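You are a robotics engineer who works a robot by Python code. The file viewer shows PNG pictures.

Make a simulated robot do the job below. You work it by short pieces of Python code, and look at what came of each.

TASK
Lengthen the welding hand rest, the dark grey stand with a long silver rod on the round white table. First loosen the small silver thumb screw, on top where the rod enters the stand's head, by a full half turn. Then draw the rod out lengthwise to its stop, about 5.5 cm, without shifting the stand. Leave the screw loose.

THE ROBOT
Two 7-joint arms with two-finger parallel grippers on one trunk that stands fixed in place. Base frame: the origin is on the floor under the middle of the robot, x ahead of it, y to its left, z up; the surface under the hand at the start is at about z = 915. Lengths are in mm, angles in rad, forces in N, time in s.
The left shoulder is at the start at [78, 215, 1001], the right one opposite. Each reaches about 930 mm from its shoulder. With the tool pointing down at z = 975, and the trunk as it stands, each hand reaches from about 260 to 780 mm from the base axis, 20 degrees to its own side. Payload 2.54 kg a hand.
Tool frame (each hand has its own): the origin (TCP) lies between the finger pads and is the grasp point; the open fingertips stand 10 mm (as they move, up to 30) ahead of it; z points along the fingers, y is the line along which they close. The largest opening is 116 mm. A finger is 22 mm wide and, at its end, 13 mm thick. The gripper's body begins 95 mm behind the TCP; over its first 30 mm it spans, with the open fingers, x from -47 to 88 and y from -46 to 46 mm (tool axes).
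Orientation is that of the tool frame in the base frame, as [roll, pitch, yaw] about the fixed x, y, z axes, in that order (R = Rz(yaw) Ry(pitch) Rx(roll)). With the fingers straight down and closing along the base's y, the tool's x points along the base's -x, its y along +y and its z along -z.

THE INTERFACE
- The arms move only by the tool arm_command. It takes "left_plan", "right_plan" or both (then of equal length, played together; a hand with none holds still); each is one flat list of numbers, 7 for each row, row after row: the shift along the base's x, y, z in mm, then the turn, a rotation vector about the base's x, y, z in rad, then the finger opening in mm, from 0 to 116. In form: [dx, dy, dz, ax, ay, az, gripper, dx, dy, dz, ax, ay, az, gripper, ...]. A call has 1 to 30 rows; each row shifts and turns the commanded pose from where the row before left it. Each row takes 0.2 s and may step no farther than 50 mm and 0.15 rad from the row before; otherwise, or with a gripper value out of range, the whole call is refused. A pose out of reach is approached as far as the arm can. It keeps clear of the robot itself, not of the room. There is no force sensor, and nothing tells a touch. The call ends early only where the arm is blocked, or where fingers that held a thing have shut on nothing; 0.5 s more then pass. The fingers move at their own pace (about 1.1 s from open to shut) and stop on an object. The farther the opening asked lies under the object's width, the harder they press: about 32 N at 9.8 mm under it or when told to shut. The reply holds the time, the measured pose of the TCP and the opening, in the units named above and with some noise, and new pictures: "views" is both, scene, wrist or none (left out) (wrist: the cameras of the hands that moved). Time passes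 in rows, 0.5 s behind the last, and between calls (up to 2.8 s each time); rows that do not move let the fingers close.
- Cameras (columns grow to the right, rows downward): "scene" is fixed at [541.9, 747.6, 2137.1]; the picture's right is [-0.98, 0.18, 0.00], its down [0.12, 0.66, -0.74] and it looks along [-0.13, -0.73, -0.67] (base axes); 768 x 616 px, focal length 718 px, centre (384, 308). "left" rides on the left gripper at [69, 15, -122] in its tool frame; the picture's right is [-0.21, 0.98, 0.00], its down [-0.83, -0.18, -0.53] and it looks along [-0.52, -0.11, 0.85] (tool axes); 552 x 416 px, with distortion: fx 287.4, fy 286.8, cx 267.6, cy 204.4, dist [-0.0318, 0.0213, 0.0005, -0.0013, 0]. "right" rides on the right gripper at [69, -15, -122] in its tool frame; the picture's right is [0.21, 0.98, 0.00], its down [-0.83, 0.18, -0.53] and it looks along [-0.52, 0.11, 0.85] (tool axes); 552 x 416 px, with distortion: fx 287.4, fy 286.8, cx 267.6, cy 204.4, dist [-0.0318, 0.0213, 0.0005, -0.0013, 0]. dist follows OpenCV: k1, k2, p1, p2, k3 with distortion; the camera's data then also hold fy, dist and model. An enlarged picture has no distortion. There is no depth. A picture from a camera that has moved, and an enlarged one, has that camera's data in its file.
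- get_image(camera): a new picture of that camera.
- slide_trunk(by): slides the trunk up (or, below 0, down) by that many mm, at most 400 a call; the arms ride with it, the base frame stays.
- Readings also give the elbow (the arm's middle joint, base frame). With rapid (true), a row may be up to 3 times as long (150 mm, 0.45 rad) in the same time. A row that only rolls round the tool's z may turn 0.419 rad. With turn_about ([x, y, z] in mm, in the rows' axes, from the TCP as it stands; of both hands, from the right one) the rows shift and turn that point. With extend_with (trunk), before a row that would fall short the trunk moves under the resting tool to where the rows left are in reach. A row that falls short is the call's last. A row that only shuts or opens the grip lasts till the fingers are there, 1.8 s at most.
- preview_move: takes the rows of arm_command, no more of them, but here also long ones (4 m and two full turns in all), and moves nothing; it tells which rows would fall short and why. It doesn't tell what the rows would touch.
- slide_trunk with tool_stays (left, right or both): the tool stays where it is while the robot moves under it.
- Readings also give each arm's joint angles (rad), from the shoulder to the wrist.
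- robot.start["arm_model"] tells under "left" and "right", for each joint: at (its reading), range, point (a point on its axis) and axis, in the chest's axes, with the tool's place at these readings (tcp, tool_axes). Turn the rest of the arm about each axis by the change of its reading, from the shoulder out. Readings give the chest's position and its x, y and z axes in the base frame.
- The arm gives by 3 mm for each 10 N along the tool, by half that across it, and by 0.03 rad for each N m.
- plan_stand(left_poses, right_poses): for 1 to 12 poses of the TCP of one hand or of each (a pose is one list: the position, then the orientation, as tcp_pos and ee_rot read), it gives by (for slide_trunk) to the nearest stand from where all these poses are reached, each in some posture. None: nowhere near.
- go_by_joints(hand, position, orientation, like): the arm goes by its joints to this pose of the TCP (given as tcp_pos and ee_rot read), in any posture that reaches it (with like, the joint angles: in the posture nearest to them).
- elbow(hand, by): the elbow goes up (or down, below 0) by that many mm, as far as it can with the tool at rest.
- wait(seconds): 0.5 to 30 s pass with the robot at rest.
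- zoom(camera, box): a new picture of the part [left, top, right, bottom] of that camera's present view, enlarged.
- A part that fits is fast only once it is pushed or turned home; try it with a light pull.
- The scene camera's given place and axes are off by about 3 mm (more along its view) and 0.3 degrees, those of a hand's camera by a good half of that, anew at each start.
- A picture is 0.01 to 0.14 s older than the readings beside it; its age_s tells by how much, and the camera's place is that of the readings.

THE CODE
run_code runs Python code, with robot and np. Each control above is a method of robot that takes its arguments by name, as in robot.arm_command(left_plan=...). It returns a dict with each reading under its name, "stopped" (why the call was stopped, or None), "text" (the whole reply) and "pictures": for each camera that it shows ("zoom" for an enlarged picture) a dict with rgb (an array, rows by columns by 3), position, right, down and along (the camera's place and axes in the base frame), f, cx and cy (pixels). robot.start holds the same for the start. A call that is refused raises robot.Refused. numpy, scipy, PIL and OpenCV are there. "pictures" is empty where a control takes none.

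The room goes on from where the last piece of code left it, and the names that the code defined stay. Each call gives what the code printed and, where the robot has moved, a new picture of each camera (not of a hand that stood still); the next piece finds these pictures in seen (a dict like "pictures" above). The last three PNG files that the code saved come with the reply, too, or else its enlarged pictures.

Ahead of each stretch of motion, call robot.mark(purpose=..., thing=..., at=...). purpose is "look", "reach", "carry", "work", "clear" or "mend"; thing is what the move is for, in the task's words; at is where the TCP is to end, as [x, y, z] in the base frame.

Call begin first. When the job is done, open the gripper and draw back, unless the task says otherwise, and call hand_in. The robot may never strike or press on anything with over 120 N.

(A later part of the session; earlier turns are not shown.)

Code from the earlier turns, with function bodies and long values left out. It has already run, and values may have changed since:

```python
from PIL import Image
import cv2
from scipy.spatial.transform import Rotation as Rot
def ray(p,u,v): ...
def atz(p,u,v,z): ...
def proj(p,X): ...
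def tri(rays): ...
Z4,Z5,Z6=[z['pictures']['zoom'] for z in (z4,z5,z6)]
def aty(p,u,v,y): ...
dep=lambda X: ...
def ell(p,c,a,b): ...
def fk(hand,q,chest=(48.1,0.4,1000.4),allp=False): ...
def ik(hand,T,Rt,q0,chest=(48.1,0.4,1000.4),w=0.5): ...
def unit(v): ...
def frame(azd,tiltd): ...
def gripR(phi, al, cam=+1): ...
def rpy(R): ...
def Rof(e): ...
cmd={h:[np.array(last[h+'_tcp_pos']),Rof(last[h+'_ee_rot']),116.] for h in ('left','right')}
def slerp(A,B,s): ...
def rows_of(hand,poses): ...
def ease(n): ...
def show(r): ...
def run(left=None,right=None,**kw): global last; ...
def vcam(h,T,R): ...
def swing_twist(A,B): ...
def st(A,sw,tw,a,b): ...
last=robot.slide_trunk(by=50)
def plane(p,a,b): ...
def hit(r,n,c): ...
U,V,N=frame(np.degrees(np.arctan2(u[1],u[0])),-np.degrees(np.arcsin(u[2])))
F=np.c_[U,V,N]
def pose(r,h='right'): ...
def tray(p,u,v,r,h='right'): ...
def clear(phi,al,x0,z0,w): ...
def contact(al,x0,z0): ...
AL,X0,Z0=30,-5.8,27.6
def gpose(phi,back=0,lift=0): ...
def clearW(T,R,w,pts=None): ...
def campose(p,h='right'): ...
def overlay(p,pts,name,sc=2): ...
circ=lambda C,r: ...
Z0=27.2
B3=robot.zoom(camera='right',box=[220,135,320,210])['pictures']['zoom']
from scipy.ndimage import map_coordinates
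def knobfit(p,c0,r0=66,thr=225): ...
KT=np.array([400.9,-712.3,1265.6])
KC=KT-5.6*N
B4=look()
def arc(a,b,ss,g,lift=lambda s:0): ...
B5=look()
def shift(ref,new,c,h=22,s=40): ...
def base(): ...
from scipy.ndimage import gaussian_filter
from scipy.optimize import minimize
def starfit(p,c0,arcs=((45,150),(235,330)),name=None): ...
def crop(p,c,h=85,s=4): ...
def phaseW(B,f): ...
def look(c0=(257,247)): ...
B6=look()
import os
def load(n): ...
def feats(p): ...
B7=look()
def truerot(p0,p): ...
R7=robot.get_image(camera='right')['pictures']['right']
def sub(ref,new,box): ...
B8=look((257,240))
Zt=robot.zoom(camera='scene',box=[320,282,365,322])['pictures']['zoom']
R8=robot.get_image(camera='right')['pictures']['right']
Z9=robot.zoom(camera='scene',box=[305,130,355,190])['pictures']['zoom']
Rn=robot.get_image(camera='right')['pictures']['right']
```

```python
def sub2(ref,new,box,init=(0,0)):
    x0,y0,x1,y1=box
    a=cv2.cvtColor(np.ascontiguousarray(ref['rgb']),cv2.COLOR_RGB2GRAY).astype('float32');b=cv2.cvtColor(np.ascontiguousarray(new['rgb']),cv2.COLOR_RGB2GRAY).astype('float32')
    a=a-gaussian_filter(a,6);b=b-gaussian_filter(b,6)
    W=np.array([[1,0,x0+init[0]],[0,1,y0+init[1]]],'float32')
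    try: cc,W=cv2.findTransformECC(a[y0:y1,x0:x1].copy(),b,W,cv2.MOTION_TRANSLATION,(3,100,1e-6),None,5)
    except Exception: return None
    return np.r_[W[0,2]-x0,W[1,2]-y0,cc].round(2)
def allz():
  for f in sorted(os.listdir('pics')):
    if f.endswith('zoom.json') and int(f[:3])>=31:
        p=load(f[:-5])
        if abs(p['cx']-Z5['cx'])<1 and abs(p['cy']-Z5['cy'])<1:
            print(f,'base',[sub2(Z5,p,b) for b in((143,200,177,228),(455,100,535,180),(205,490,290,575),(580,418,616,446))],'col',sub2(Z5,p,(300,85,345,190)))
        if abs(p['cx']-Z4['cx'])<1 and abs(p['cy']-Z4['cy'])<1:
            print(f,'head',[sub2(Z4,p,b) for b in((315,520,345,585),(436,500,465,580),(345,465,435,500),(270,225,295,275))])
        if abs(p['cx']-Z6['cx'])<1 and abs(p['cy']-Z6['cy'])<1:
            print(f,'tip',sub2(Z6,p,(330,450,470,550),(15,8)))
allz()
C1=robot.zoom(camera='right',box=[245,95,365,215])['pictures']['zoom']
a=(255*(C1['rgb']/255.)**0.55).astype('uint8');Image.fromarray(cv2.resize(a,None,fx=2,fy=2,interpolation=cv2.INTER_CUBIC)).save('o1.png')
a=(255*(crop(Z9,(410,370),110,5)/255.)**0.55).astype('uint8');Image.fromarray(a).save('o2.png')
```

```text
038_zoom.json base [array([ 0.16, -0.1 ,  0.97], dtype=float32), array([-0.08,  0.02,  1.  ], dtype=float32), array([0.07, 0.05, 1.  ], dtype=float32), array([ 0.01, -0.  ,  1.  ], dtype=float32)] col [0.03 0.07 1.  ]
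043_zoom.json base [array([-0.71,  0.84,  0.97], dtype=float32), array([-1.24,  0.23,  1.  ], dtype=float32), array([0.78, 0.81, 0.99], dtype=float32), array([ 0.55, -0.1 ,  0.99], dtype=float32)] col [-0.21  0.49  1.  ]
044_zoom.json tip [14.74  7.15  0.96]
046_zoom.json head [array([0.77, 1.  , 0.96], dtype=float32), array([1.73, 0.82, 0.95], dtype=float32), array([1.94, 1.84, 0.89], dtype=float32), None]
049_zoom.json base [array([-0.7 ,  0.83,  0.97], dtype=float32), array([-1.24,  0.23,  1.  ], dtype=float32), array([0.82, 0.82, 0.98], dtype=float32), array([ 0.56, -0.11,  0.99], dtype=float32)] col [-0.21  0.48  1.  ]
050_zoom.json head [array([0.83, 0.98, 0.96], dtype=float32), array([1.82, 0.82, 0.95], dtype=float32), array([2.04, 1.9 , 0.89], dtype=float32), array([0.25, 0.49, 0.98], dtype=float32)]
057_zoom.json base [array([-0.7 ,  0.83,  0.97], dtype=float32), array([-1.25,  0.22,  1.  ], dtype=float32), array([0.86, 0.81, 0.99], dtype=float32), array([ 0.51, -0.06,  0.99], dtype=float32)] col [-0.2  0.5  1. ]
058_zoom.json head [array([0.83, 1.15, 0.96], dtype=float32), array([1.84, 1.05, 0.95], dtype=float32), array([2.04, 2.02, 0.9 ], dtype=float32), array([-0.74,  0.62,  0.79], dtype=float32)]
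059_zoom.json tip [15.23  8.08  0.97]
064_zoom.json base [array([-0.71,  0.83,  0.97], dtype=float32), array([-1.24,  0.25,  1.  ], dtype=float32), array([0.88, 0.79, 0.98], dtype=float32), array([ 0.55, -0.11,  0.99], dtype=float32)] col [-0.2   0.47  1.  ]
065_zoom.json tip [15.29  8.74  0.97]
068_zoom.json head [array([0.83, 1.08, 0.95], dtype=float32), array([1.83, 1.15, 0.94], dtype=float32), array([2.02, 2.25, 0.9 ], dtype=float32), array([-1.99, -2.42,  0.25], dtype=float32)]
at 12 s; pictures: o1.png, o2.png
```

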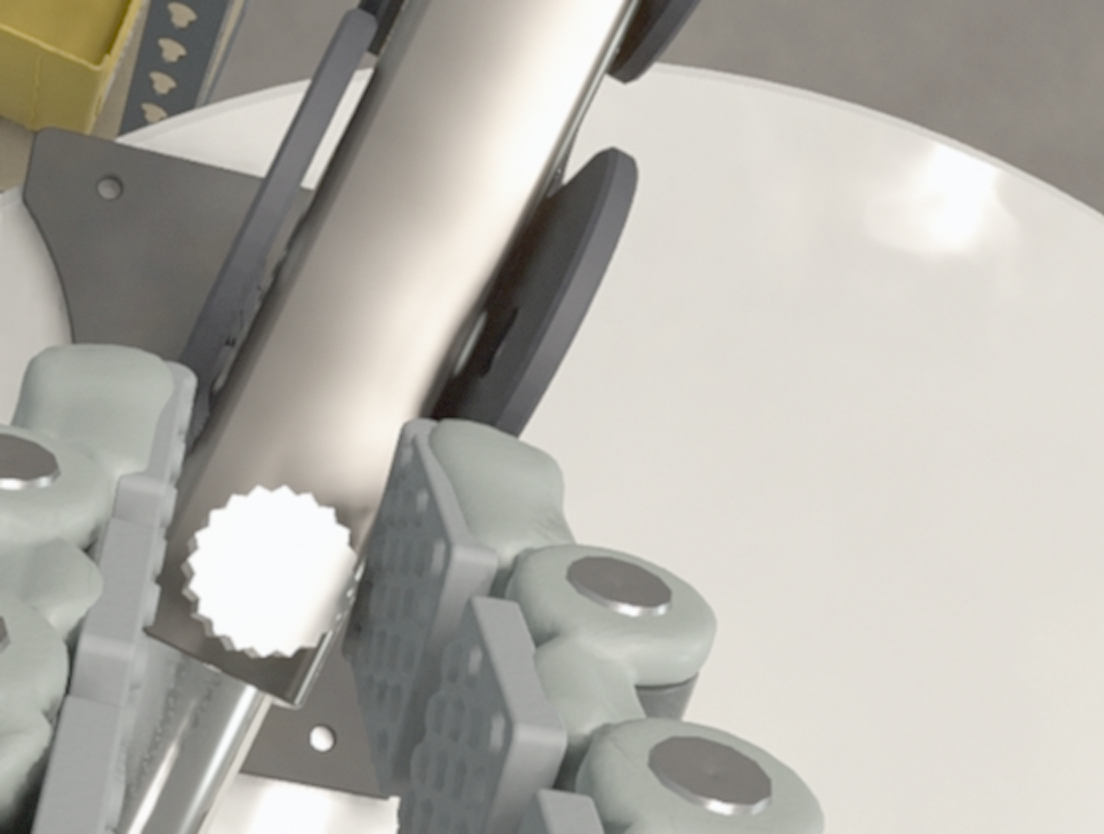

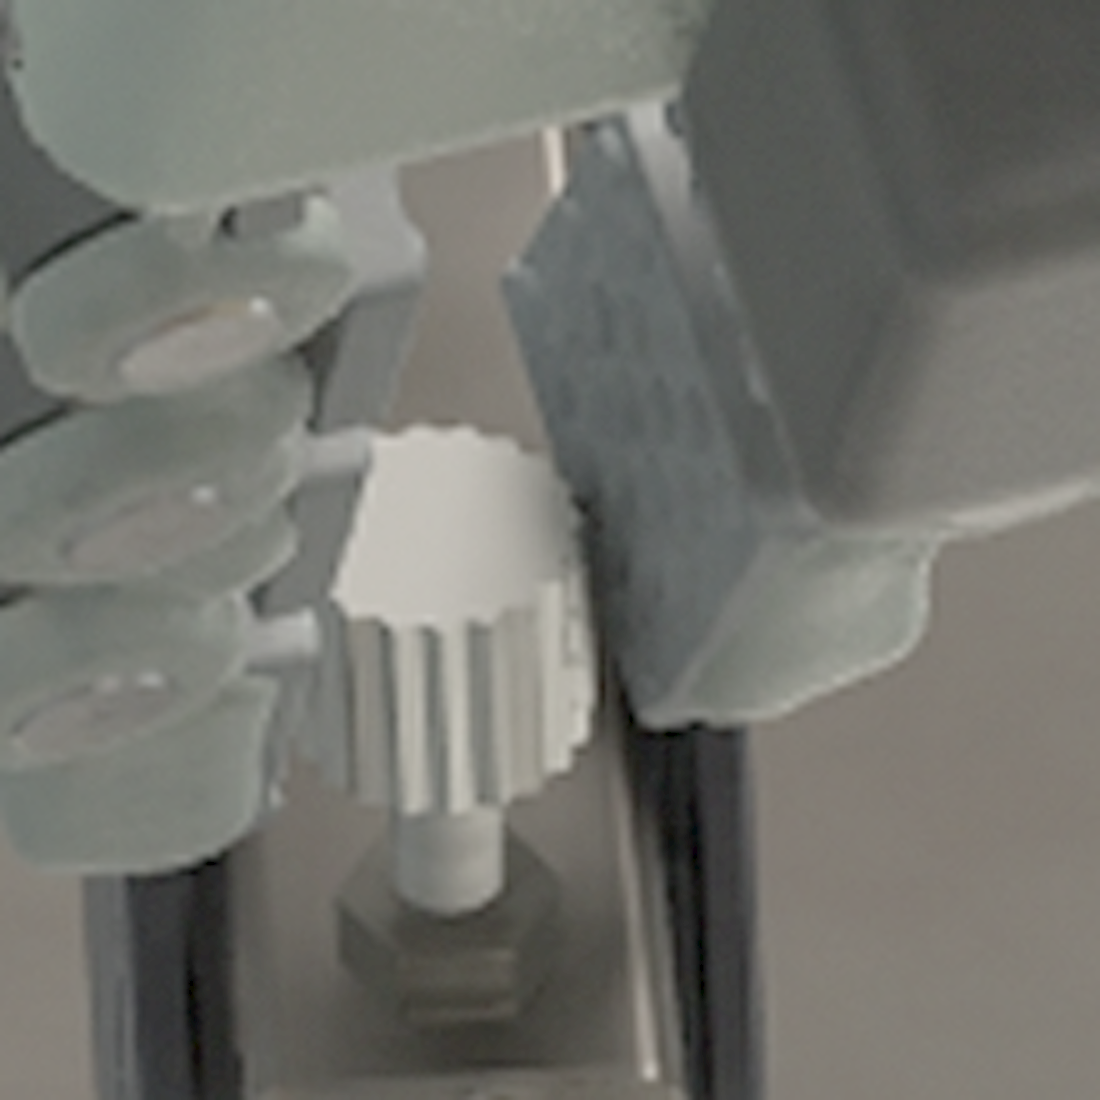

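```python
last=robot.wait(seconds=0.5);show(last)
B9=look((250,235))
print(shift(B4,B9,(175,105),35,65),shift(B4,B9,(395,270),30,70))
```

```text
time 12.1
stopped None
right [397.5, -700.2, 1282.2] [3.078, -0.702, -1.339] w 21.0 q [2.382, 0.052, 1.36, 1.105, 0.833, 1.302, -0.052] elb [315.8, -253.4, 1309.8]
   err [-2.04   0.07  -2.425] [-0.005  0.001  0.005]
left [356.6, 214.3, 1178.2] [-3.141, -0.001, 3.141] w 116.1 q [-0.122, 2.389, 0.862, 1.812, -0.585, 1.822, -2.332] elb [124.8, 442.6, 1313.7]
   err [ 0.5 -0.5 -0.6] [0. 0. 0.]
chest [48.1, 0.7, 1050.2]
fit [248.208 233.221   7.309  65.786  10.059] world phase, shift (np.float64(0.9166548492341928), array([0.385, 0.609, 0.   ]))
pose err UVN [ 1.013  1.319 -0.066] rot [-0.002  0.005  0.006]
(-39, -3, 0.76) (24, 6, 0.86)
at 12 s; pictures: scene, 072_zoom.png
```

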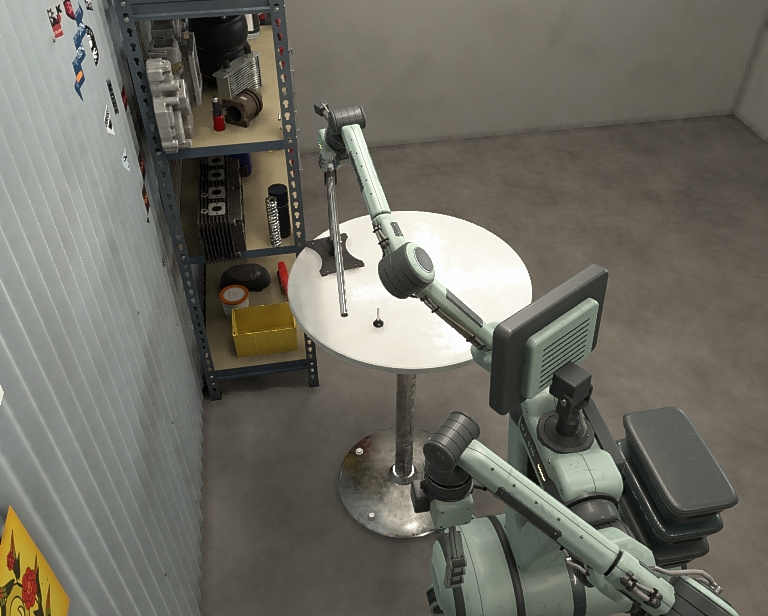

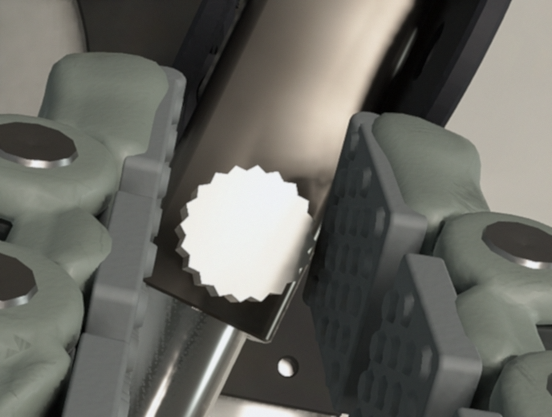

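```python
KT=KT+0.3*U+0.5*V-0.2*N;KC=KT-5.6*N
def gp(phi,al,x0,z0,lift=0):
    R=gripR(phi,al,-1);return KC-R@[x0,0,z0]+lift*N,R
cmd['right'][0]=campose(B9)[0]
poses=[(*gp(15-19*s,30+18*s,-5.8+3.8*s,27.2-2.2*s,lift=3*np.sin(np.pi*s)),21.) for s in ease(5)]
print(robot.preview_move(right_plan=rows_of('right',poses))['text'])
robot.mark(purpose='mend',thing='small silver thumb screw',at=[float(x) for x in poses[-1][0]])
run(right=poses)
AL,X0,Z0=48,-2,25
B10=robot.zoom(camera='right',box=[220,135,320,210])['pictures']['zoom']
print(shift(B4,B10,(175,105),35,65),shift(B4,B10,(395,270),30,70),proj(B10,KT),F.T@(campose(B10)[0]-cmd['right'][0]))
Z9=robot.zoom(camera='scene',box=[305,130,355,190])['pictures']['zoom']
```

```text
every row is in reach
time 13.6
stopped None
right [401.1, -694.4, 1273.2] [-3.11, -1.018, -1.74] w 21.0 q [2.115, -0.099, 1.237, 1.339, 0.827, 1.033, 0.283] elb [374.9, -200.1, 1237.0]
   err [-1.897 -1.446 -1.464] [-0.001 -0.004 -0.002]
left [356.6, 213.9, 1178.3] [-3.141, -0.001, 3.141] w 116.1 q [-0.122, 2.389, 0.86, 1.813, -0.585, 1.82, -2.332] elb [124.5, 443.5, 1312.9]
   err [ 0.5 -0.9 -0.5] [0. 0. 0.]
chest [48.1, 0.4, 1050.6]
(-43, -4, 0.77) (44, 6, 0.97) [267.787 200.033] [-0.39  -0.305 -1.291]
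at 14 s; pictures: scene, right, 076_zoom.png, 077_zoom.png
```

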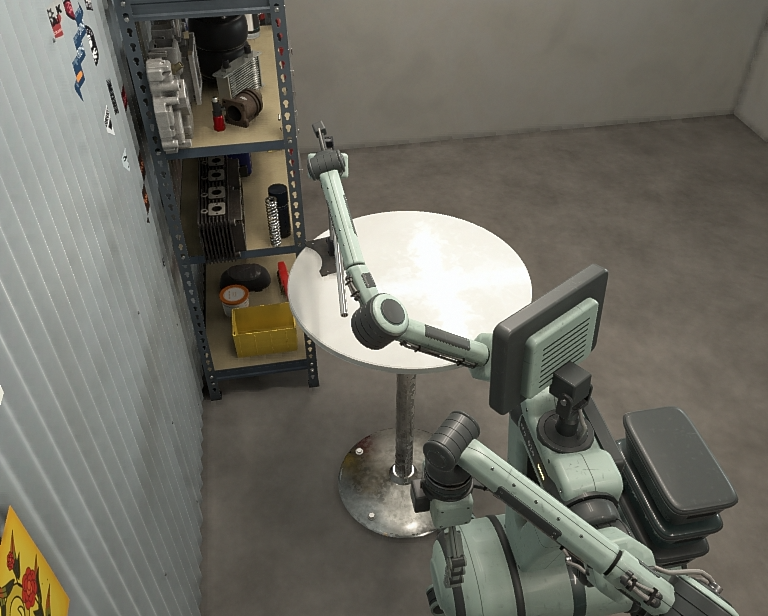

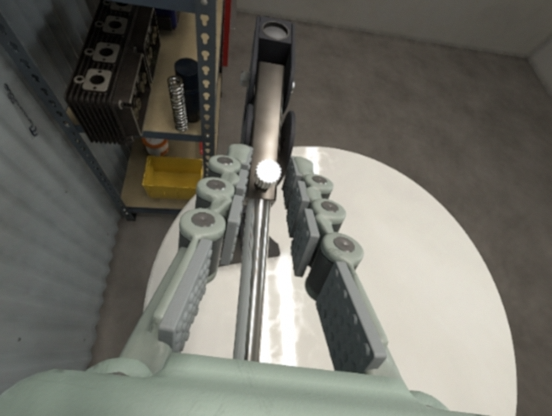

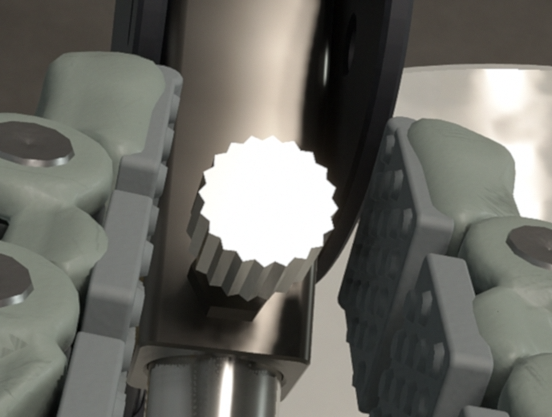

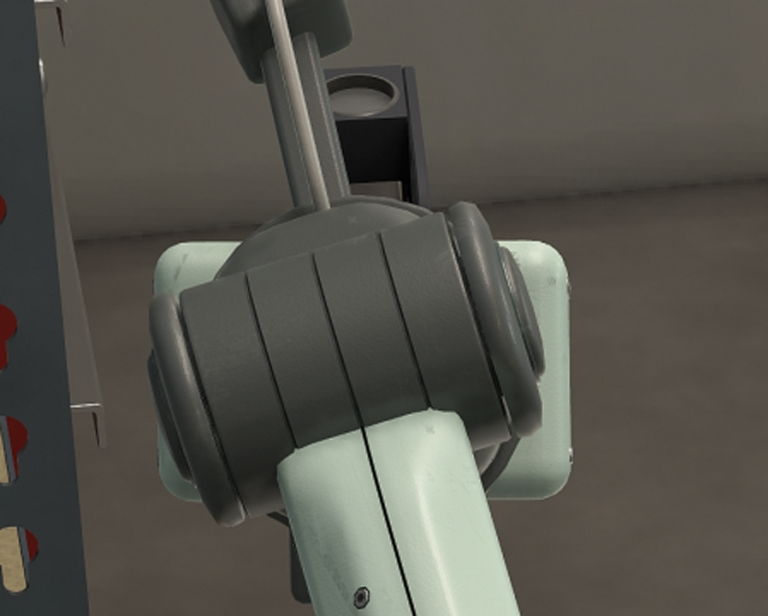

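```python
def projN(p,X):
    X=X-p['position'];z=X@p['along'];return p['cx']+p['f']*(X@p['right'])/z,p['cy']+p['f']*(X@p['down'])/z
def star3(p):
    g=gaussian_filter(p['rgb'].astype(float).mean(axis=2),0.8)
    Tm,Rm=campose(p);yd=np.degrees(np.arctan2(Rm[:,1]@V,Rm[:,1]@U))
    ang=yd+np.r_[np.arange(35,145,0.5),np.arange(215,325,0.5)]
    D=np.outer(np.cos(np.radians(ang)),U)+np.outer(np.sin(np.radians(ang)),V)
    def sc(x):
        t=np.abs(((ang-x[2]*10)%18)/9-1);r=x[3]+0.65*(t-0.5);C=KT+x[0]*U+x[1]*V
        a=projN(p,C+D*(r-0.13)[:,None]);b=projN(p,C+D*(r+0.13)[:,None])
        return -np.sqrt(np.abs(map_coordinates(g,[a[1],a[0]],order=1)-map_coordinates(g,[b[1],b[0]],order=1))).mean()
    c=sorted([(sc(x),x) for x in[(a,b,ph,6.62) for a in np.arange(-2.5,2.6,0.2) for b in np.arange(-2.5,2.6,0.2) for ph in np.arange(0,1.8,0.3)]])[:6]
    r=min([minimize(sc,x,method='Nelder-Mead',options=dict(initial_simplex=np.vstack([x,x+0.1*np.eye(4)]))) for _,x in c],key=lambda r:r.fun)
    x=r.x;C=KT+x[0]*U+x[1]*V
    print('phi %.2f world phase %.2f in-hand phase %.2f r %.2f score %.1f shift'%(yd-90 if yd>-90 else yd+270,x[2]*10%18,(x[2]*10-yd)%18,x[3],-r.fun),x[:2],'centre in tool',Rm.T@(C-5.6*N-Tm),'pose err',F.T@(Tm-cmd['right'][0]))
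    return x
def look():
    B=robot.zoom(camera='right',box=[220,135,320,210])['pictures']['zoom'];star3(B)
    print('fingers',shift(B4,B,(175,105),35,65),shift(B4,B,(395,270),30,70));return B
for B in (B4,B5,B6,B7,B10): star3(B)
robot.mark(purpose='work',thing='small silver thumb screw',at=[float(x) for x in gpose(4)[0]])
cmd['right'][0]=campose(B10)[0]
run(right=[(*gpose(-4),21.),(*gpose(-4),0.)])
B11=look()
run(right=arc(-4,4,[0.5,1],0.))
B12=look()
Zb=base()
```

```text
phi -15.03 world phase 17.82 in-hand phase 14.85 r 6.61 score 8.5 shift [-1.114 -0.598] centre in tool [-5.491  0.678 27.204] pose err [-9.788 -2.259  8.05 ]
phi 11.94 world phase 0.74 in-hand phase 6.80 r 6.65 score 8.9 shift [ 0.867 -0.135] centre in tool [-6.404  0.737 27.091] pose err [-8.333  2.11   8.439]
phi 20.98 world phase 0.78 in-hand phase 15.80 r 6.66 score 8.5 shift [-0.103  1.534] centre in tool [-5.749  0.724 27.703] pose err [-8.582  5.328  8.587]
phi 15.87 world phase 0.59 in-hand phase 2.72 r 6.64 score 8.7 shift [-0.559 -0.324] centre in tool [-5.5    0.667 27.353] pose err [-8.855  2.766  8.168]
phi -4.02 world phase 0.78 in-hand phase 4.80 r 6.64 score 9.3 shift [-0.031  0.047] centre in tool [-1.326  0.484 23.883] pose err [-0.39  -0.305 -1.291]
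time 14.6
stopped None
right [402.2, -693.1, 1274.4] [-3.113, -1.019, -1.736] w 13.2 q [2.117, -0.098, 1.236, 1.335, 0.826, 1.037, 0.283] elb [372.2, -200.9, 1241.0]
   err [-0.797 -0.146 -0.264] [-0.001 -0.002 -0.   ]
left [356.8, 213.9, 1178.2] [-3.141, -0.001, 3.141] w 116.1 q [-0.124, 2.389, 0.86, 1.813, -0.585, 1.82, -2.332] elb [124.5, 443.5, 1312.9]
   err [ 0.7 -0.9 -0.6] [0. 0. 0.]
chest [48.2, 0.4, 1050.6]
phi -4.04 world phase 0.81 in-hand phase 4.85 r 6.63 score 9.5 shift [0.497 0.026] centre in tool [-2.254  0.662 24.257] pose err [-0.225 -0.526 -0.344]
fingers (1, 5, 0.8) (-2, 0, 0.98)
time 15.4
stopped None
right [399.4, -693.9, 1274.4] [3.125, -1.02, -1.561] w 13.2 q [2.185, -0.136, 1.297, 1.417, 0.878, 0.946, 0.094] elb [358.4, -184.1, 1259.3]
   err [-1.198 -1.118 -0.264] [-0.002 -0.004 -0.001]
left [356.7, 213.8, 1178.2] [-3.141, -0.001, 3.141] w 116.1 q [-0.124, 2.389, 0.86, 1.813, -0.585, 1.82, -2.332] elb [124.5, 443.5, 1312.9]
   err [ 0.6 -1.  -0.6] [0. 0. 0.]
chest [48.2, 0.3, 1050.6]
phi 3.83 world phase 1.05 in-hand phase 15.22 r 6.66 score 8.9 shift [-0.717  0.669] centre in tool [-2.802  0.694 24.768] pose err [-1.315 -0.008  0.385]
fingers (0, 8, 0.78) (-2, 0, 0.99)
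base px (0.27mm) [(-1, 1, 0.97), (2, 1, 0.99), (38, -24, 0.44), (-11, -1, 0.68)]
at 15 s; pictures: scene, right, 080_zoom.png, 082_zoom.png, 083_zoom.png
```

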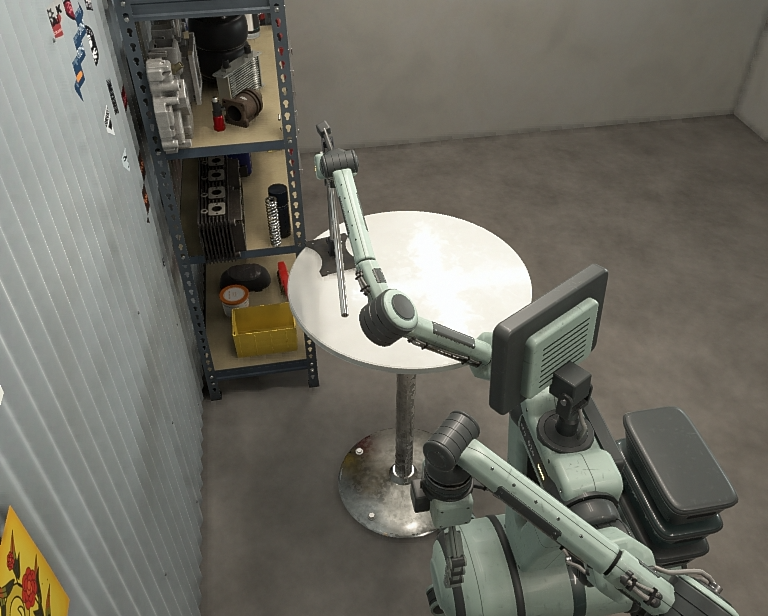

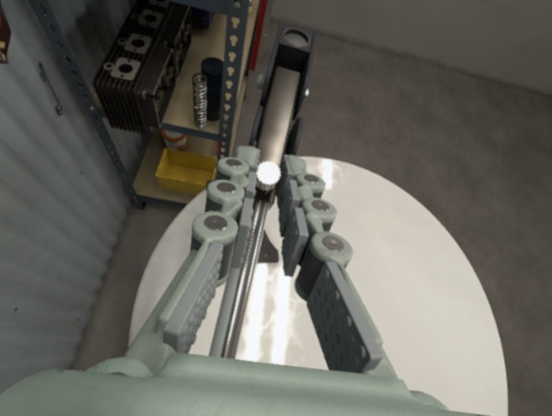

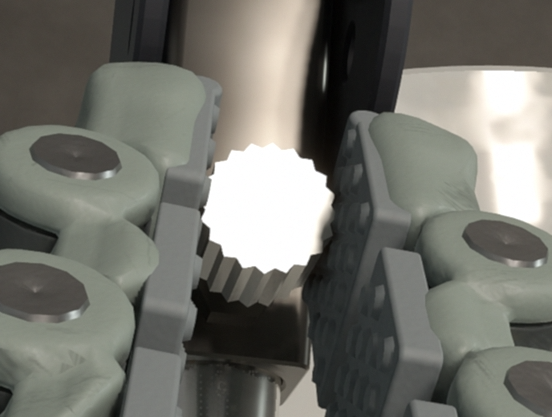

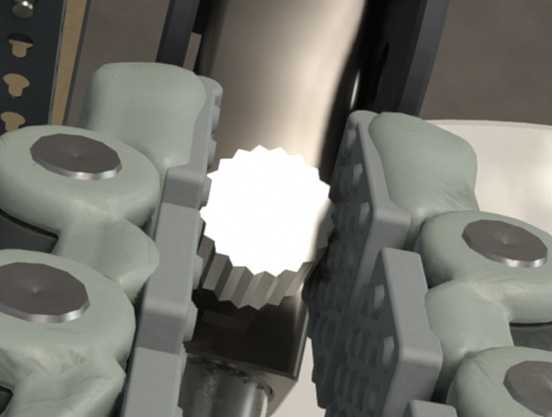

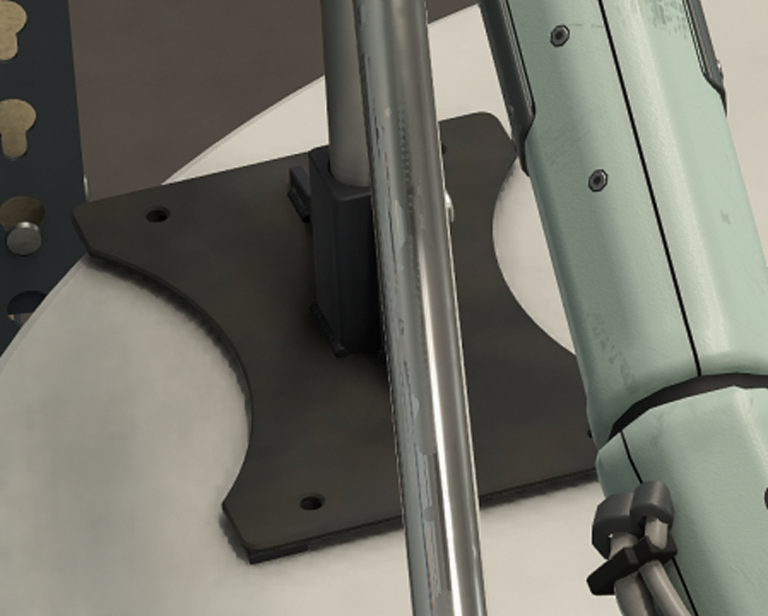

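```python
def tip():
    Zt=robot.zoom(camera='scene',box=[320,282,365,322])['pictures']['zoom'];print('tip px (0.13mm)',shift(Z6,Zt,(399,495),50,70));return Zt
def head():
    Zh=robot.zoom(camera='scene',box=[305,130,355,190])['pictures']['zoom'];print('head px (0.24mm)',sub2(Z4,Zh,(385,55,425,125)),sub2(Z4,Zh,(285,62,320,125)));return Zh
Zt=tip();Zh=head()
robot.mark(purpose='mend',thing='small silver thumb screw',at=[float(x) for x in gpose(4,lift=3)[0]])
run(right=[(*gpose(4,lift=l),0.) for l in(1.5,3,3)])
Zt=tip();Zb=base();Zh=head();B13=look()
```

```text
tip px (0.13mm) (23, 10, 0.99)
head px (0.24mm) [-0.11  0.62  0.85] [-0.25  1.2   0.81]
time 16.0
stopped None
right [399.4, -694.0, 1274.6] [3.121, -1.012, -1.556] w 13.2 q [2.19, -0.133, 1.295, 1.41, 0.874, 0.956, 0.093] elb [360.9, -190.8, 1259.0]
   err [-1.237 -1.757 -3.015] [ 0.006 -0.002  0.   ]
left [357.2, 213.5, 1178.1] [-3.141, -0.001, 3.141] w 116.1 q [-0.122, 2.389, 0.86, 1.813, -0.585, 1.82, -2.332] elb [124.5, 443.5, 1312.9]
   err [ 1.1 -1.3 -0.7] [0. 0. 0.]
chest [48.6, 0.0, 1050.4]
tip px (0.13mm) (23, 10, 0.99)
base px (0.27mm) [(-1, 1, 0.97), (2, 1, 0.99), (38, -34, 0.44), (-10, -1, 0.72)]
head px (0.24mm) [-0.11  0.59  0.83] [-0.32  0.86  0.76]
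phi 4.02 world phase 1.33 in-hand phase 15.31 r 6.62 score 8.9 shift [-0.173  0.183] centre in tool [-2.562  0.647 24.152] pose err [-1.218 -0.513 -3.073]
fingers (1, 8, 0.78) (-2, 0, 0.99)
at 16 s; pictures: scene, 089_zoom.png, 090_zoom.png, 091_zoom.png
```

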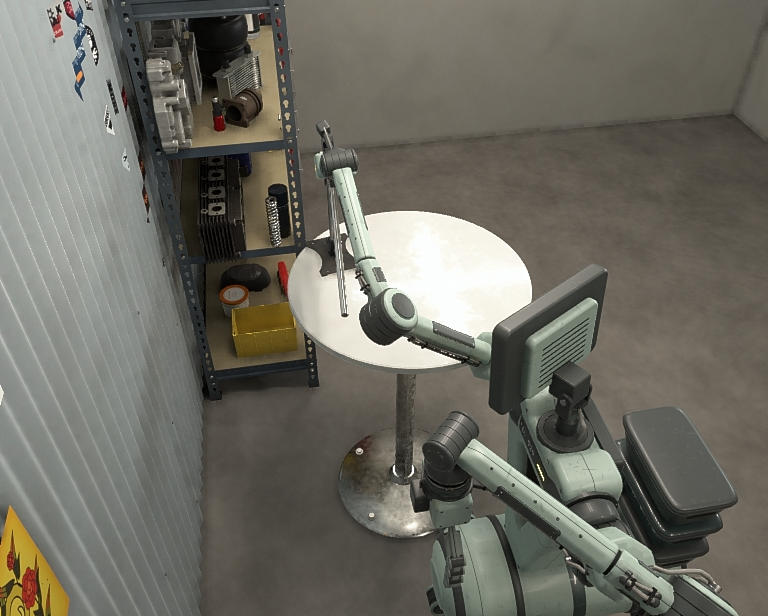

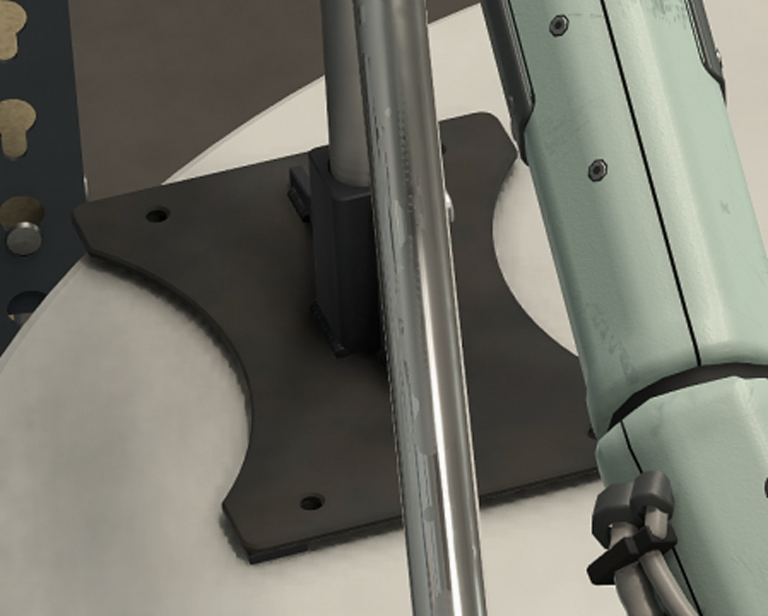

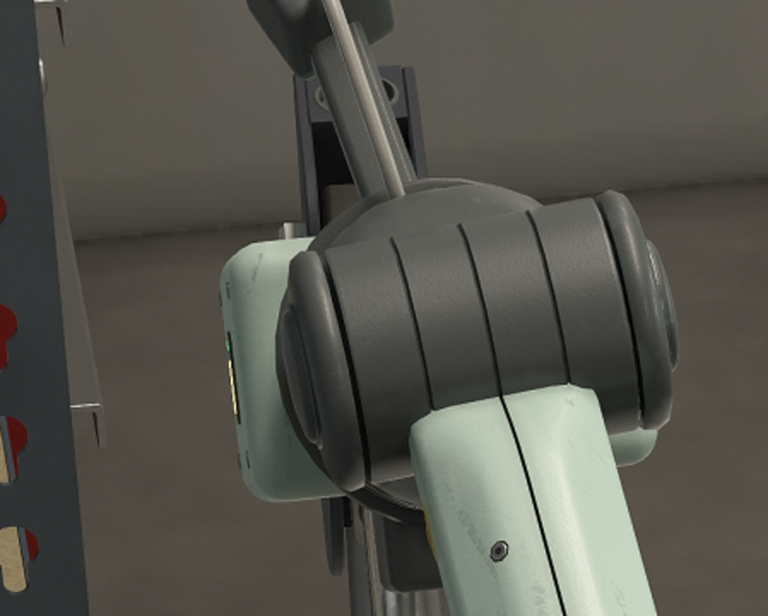

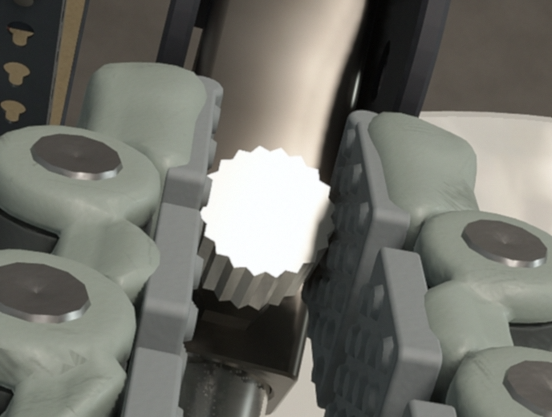

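```python
def gq(phi,cant=0,lift=0,al=None,x0=None,z0=None,dr=0):
    al=AL if al is None else al;x0=X0 if x0 is None else x0;z0=Z0 if z0 is None else z0
    r=np.cos(np.radians(phi))*U+np.sin(np.radians(phi))*V
    R=Rot.from_rotvec(np.radians(cant)*r).as_matrix()@gripR(phi,al,-1)
    return KC+lift*N+dr*r-R@[x0,Y0,z0],R
Y0=0.
print(sub2(B12,B13,(205,135,335,290)))
robot.mark(purpose='work',thing='small silver thumb screw',at=[float(x) for x in gq(14,4)[0]])
run(right=[(*gq(4,2,1),0.),(*gq(4,4,0),0.),(*gq(4,4,0),0.)])
Zt=tip();Zh=head();B14=look()
print(sub(B13,B14,(20,120,130,190)),sub(B13,B14,(455,210,550,275)),sub(B13,B14,(355,235,450,410)))
```

```text
[0.19 0.8  0.98]
time 16.8
stopped None
right [400.6, -694.7, 1274.4] [3.014, -1.012, -1.48] w 13.6 q [2.166, -0.124, 1.281, 1.384, 0.843, 0.977, 0.098] elb [364.5, -193.9, 1252.1]
   err [-1.268 -1.906 -0.205] [ 0.003 -0.014 -0.002]
left [356.8, 213.9, 1178.2] [-3.141, -0.001, 3.141] w 116.1 q [-0.122, 2.389, 0.86, 1.813, -0.585, 1.82, -2.332] elb [124.5, 443.5, 1312.9]
   err [ 0.7 -0.9 -0.6] [0. 0. 0.]
chest [48.2, 0.4, 1050.6]
tip px (0.13mm) (24, 10, 1.0)
head px (0.24mm) [-0.13  0.84  0.99] [-17.77 -44.51   0.16]
phi 3.85 world phase 1.45 in-hand phase 15.60 r 6.65 score 8.0 shift [-0.595  0.184] centre in tool [-3.045  0.848 24.953] pose err [-1.323 -0.523  0.747]
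fingers (0, 6, 0.78) (-1, 0, 0.98)
[-1.42 -0.41  0.96] [1.83 0.33 0.94] [1.83 0.14 0.98]
at 17 s; pictures: scene, right, 094_zoom.png, 095_zoom.png, 096_zoom.png
```

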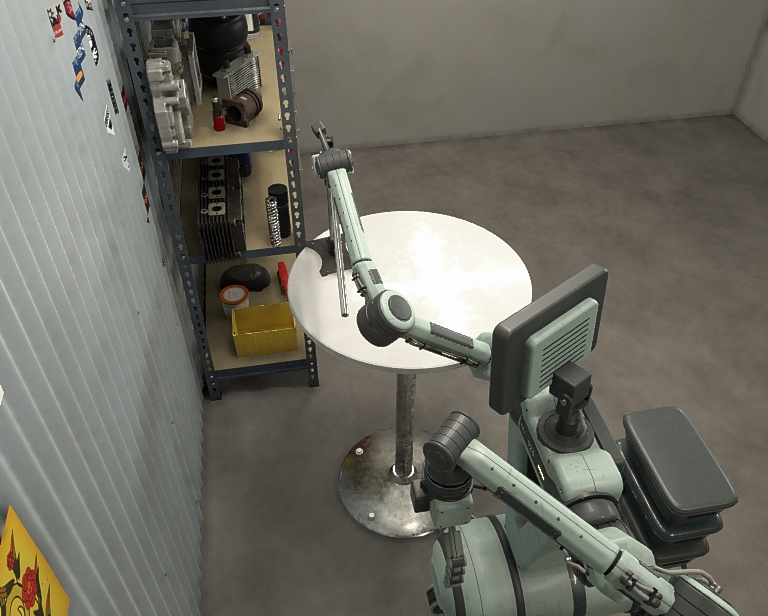

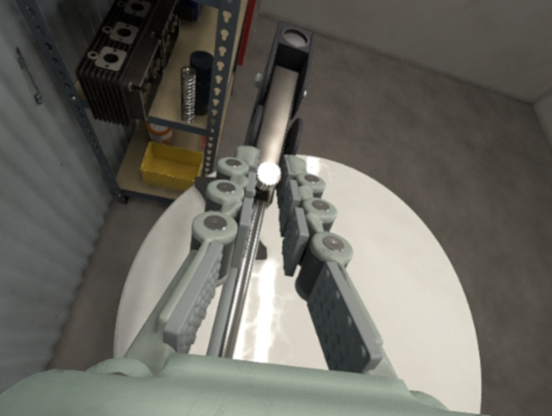

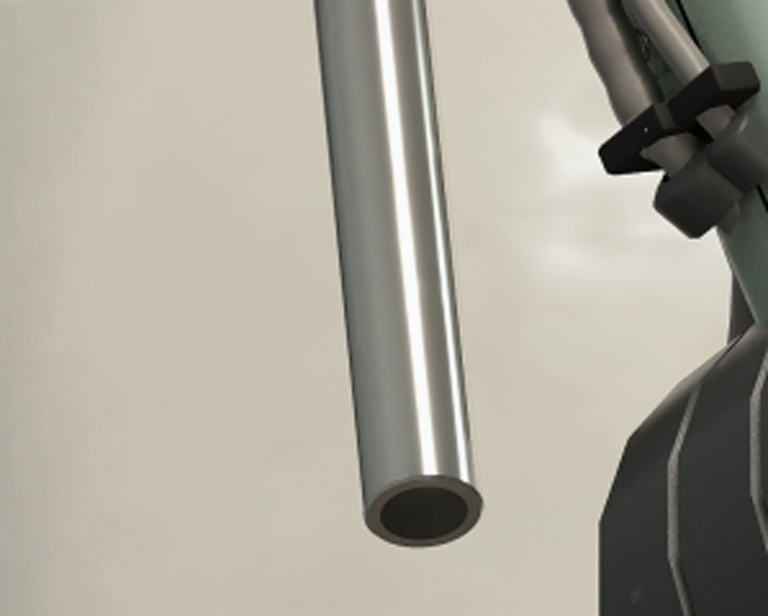

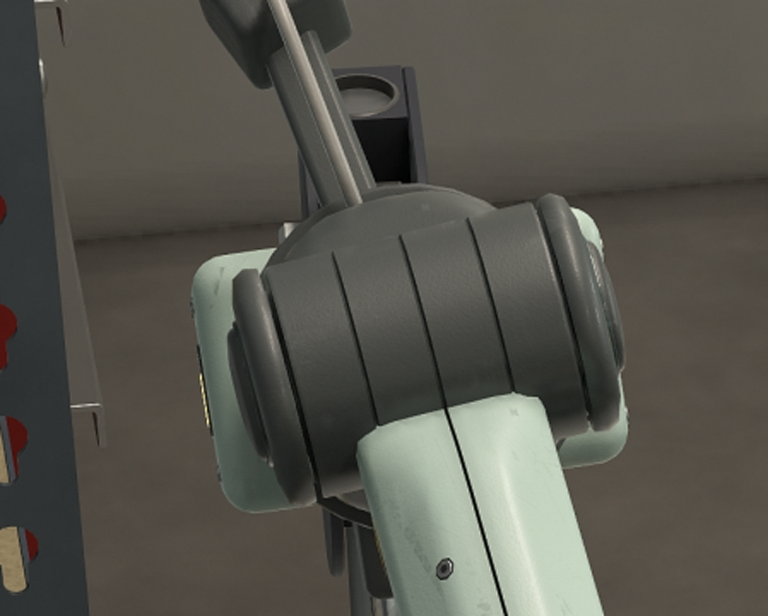

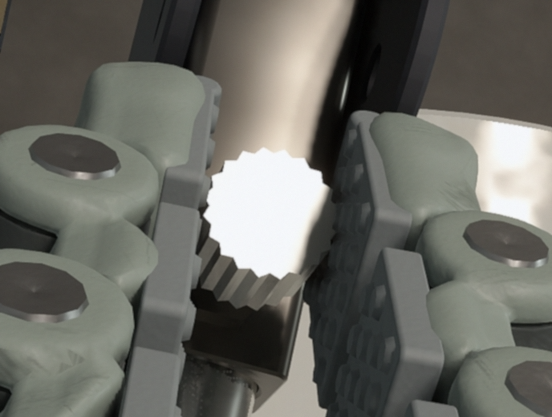

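```python
run(right=[(*gq(16,5,0),0.),(*gq(16,5,0),0.)],rapid=True)
Zt=tip();Zh=head();B15=look()
```

```text
time 17.5
stopped None
right [396.4, -695.3, 1274.9] [2.906, -1.011, -1.184] w 14.3 q [2.283, -0.168, 1.381, 1.491, 0.915, 0.85, -0.206] elb [339.1, -176.7, 1281.5]
   err [-2.166 -2.466  0.27 ] [-0.008 -0.013 -0.   ]
left [356.8, 213.6, 1178.2] [-3.141, -0.001, 3.141] w 116.1 q [-0.124, 2.389, 0.86, 1.813, -0.585, 1.82, -2.332] elb [124.5, 443.5, 1312.9]
   err [ 0.7 -1.2 -0.6] [0. 0. 0.]
chest [48.2, 0.1, 1050.6]
tip px (0.13mm) (54, 10, 0.98)
head px (0.24mm) None [-0.18  2.33  0.74]
phi 15.87 world phase 2.10 in-hand phase 4.24 r 6.62 score 7.9 shift [0.403 1.777] centre in tool [-3.744  0.756 24.005] pose err [-1.099  0.698  0.448]
fingers (-2, 7, 0.78) (1, 0, 0.97)
at 18 s; pictures: scene, right, 099_zoom.png, 100_zoom.png, 101_zoom.png
```

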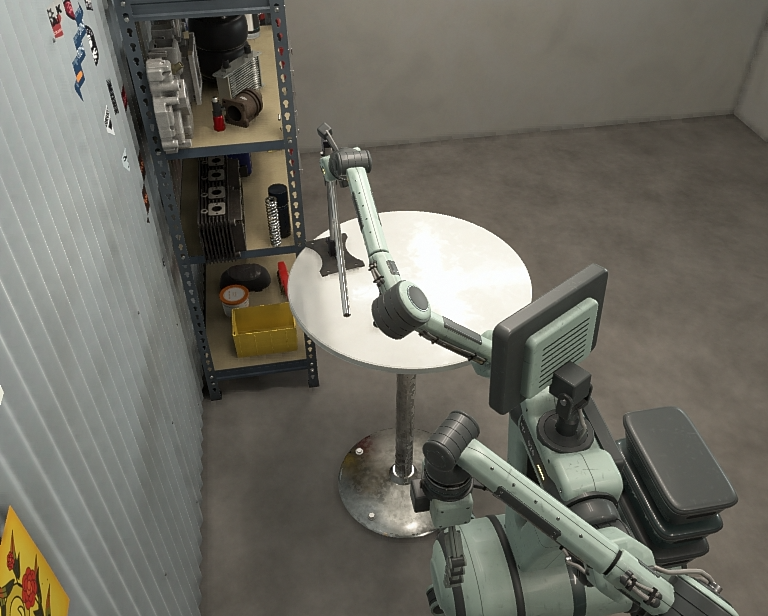

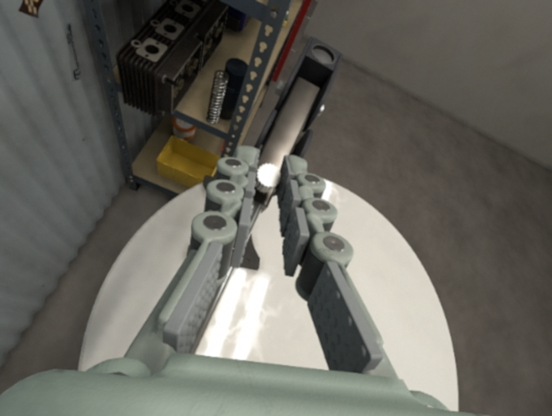

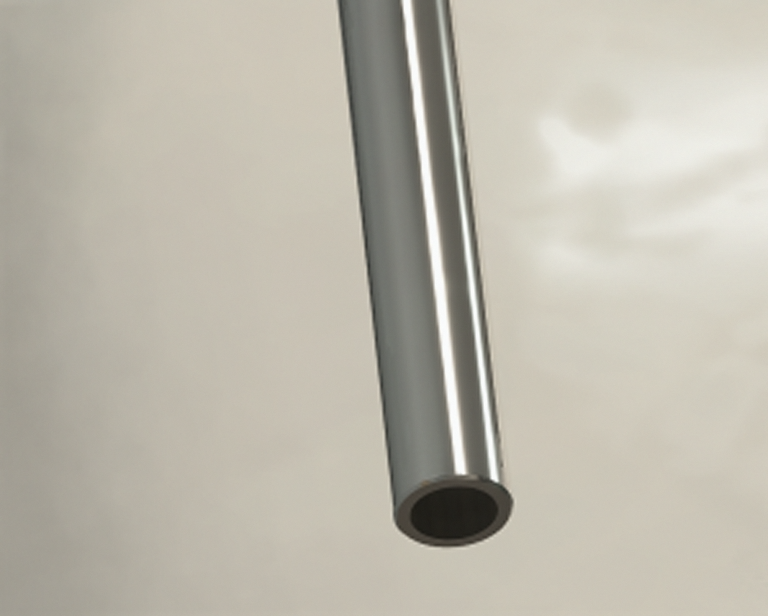

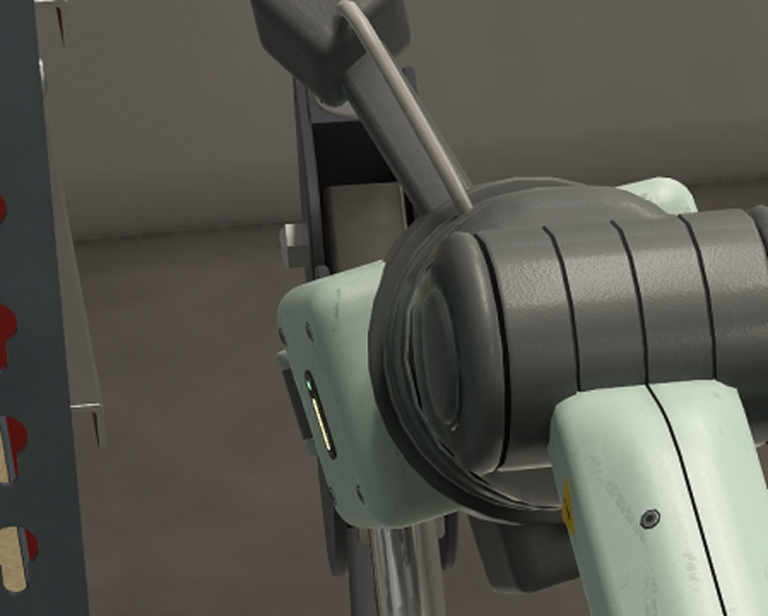

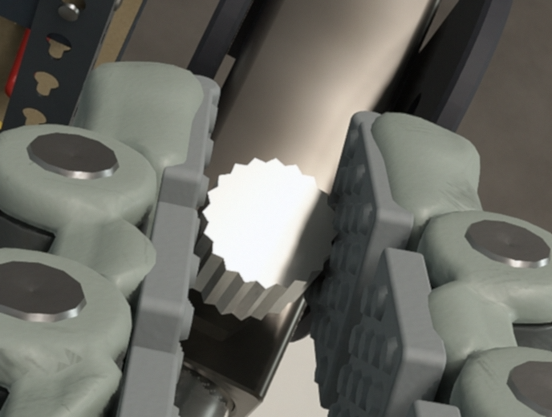

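```python
robot.mark(purpose='work',thing='small silver thumb screw',at=[float(x) for x in gq(4,5)[0]])
run(right=[(*gq(4,5,0),0.),(*gq(4,5,0),0.)],rapid=True)
Zt=tip();Zb=base();B16=look()
```

```text
time 18.2
stopped None
right [401.1, -695.2, 1275.6] [2.965, -1.013, -1.437] w 14.0 q [2.154, -0.12, 1.272, 1.377, 0.838, 0.983, 0.086] elb [365.7, -191.6, 1253.4]
   err [-1.084 -2.401  1.024] [-0.001 -0.005  0.003]
left [355.5, 214.2, 1180.3] [-3.141, 0.001, 3.141] w 116.1 q [-0.122, 2.389, 0.862, 1.813, -0.585, 1.82, -2.332] elb [123.3, 439.3, 1311.7]
   err [-0.6 -0.6  1.5] [-0.    -0.002 -0.   ]
chest [47.8, 0.3, 1050.6]
tip px (0.13mm) (50, 11, 1.0)
base px (0.27mm) [(-2, 3, 0.98), (4, 2, 0.99), (15, -12, 0.47), (13, -6, 0.72)]
phi 4.09 world phase 1.79 in-hand phase 15.69 r 6.63 score 7.5 shift [0.145 1.765] centre in tool [-3.503  0.823 24.008] pose err [-1.52   0.955  0.38 ]
fingers (-1, 5, 0.78) (1, 0, 0.98)
at 18 s; pictures: scene, right, 104_zoom.png, 105_zoom.png, 106_zoom.png
```

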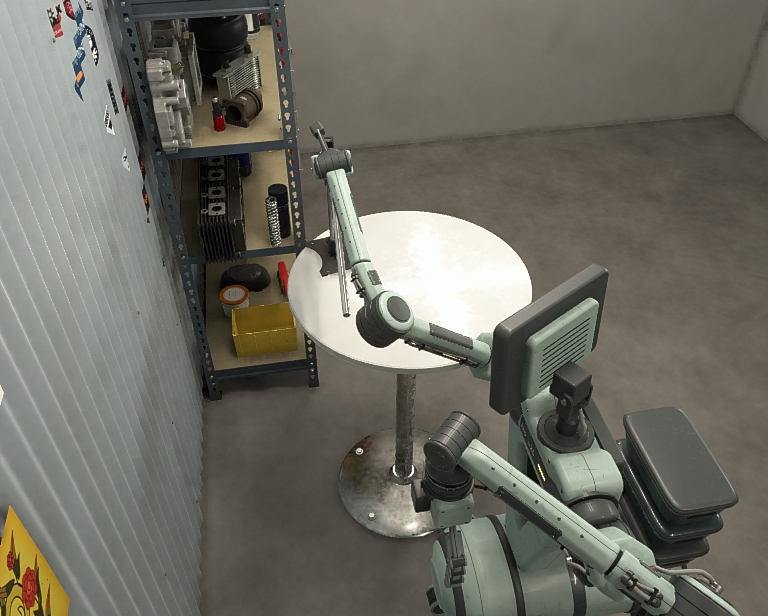

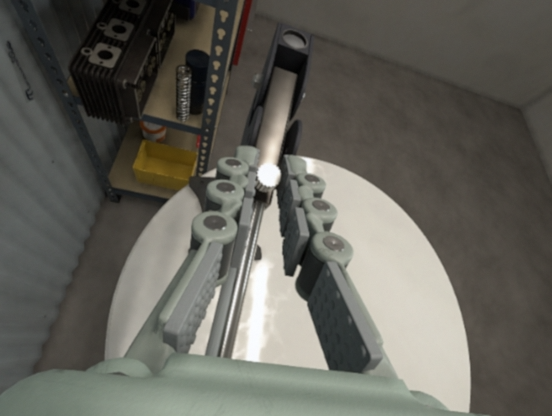

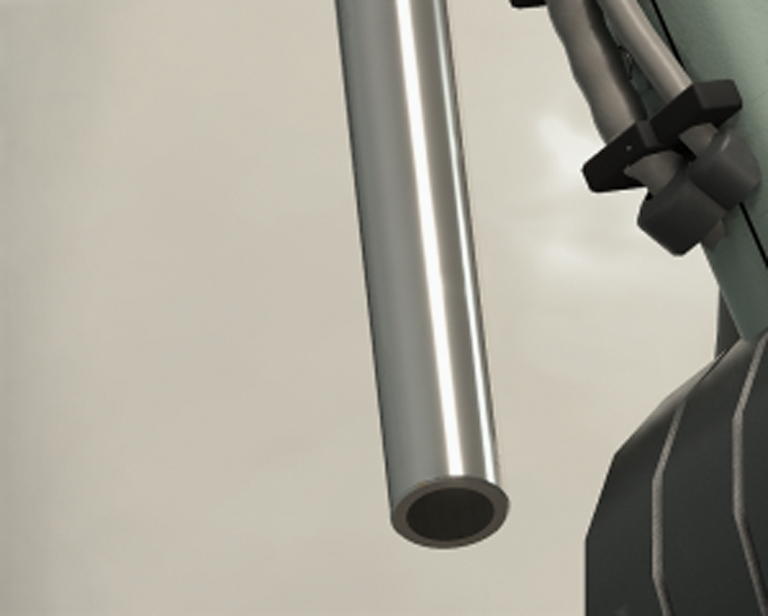

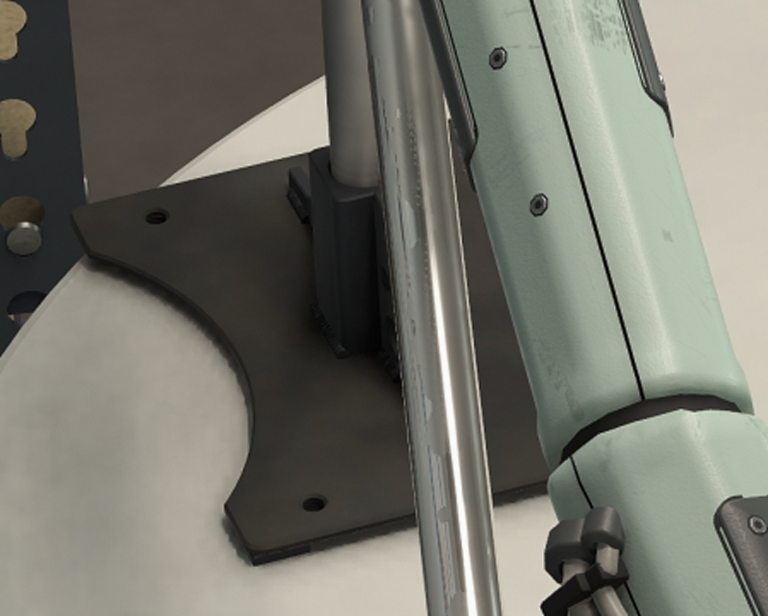

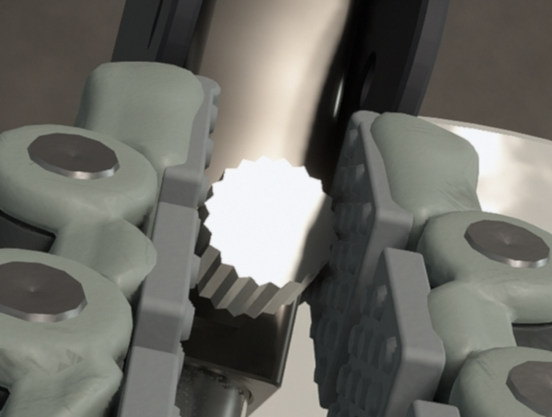

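```python
robot.mark(purpose='mend',thing='small silver thumb screw',at=[float(x) for x in gq(4,5,6)[0]])
run(right=[(*gq(4,5,l),0.) for l in(2,4,6,6)])
Zt=tip();Zb2=base();print([sub2(Zb,Zb2,b) for b in((143,200,177,228),(205,490,290,575))]);B17=look()
print(sub2(B16,B17,(205,145,335,320)))
```

```text
time 19.3
stopped None
right [402.0, -695.9, 1275.7] [2.97, -1.002, -1.442] w 14.0 q [2.159, -0.115, 1.271, 1.361, 0.836, 0.998, 0.091] elb [367.2, -195.8, 1249.9]
   err [-0.262 -4.177 -4.778] [ 0.01  -0.006  0.002]
left [356.2, 212.4, 1178.9] [3.14, -0.001, 3.141] w 116.1 q [-0.124, 2.389, 0.862, 1.812, -0.585, 1.822, -2.332] elb [124.7, 442.7, 1313.7]
   err [ 0.1 -2.4  0.1] [ 0.002 -0.    -0.   ]
chest [48.0, -0.9, 1050.9]
tip px (0.13mm) (15, 1, 1.0)
base px (0.27mm) [(-3, 3, 0.97), (0, 2, 0.99), (10, -26, 0.46), (11, 3, 0.72)]
[array([-0.33, -0.06,  1.  ], dtype=float32), array([-4.31,  0.28,  0.96], dtype=float32)]
phi 4.13 world phase 1.73 in-hand phase 15.60 r 6.67 score 7.7 shift [-0.432  1.111] centre in tool [-3.967  0.902 24.981] pose err [-1.839  0.146 -4.502]
fingers (-1, 6, 0.79) (0, 0, 0.98)
[-0.25  0.35  0.99]
at 19 s; pictures: scene, 109_zoom.png, 110_zoom.png, 111_zoom.png
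```

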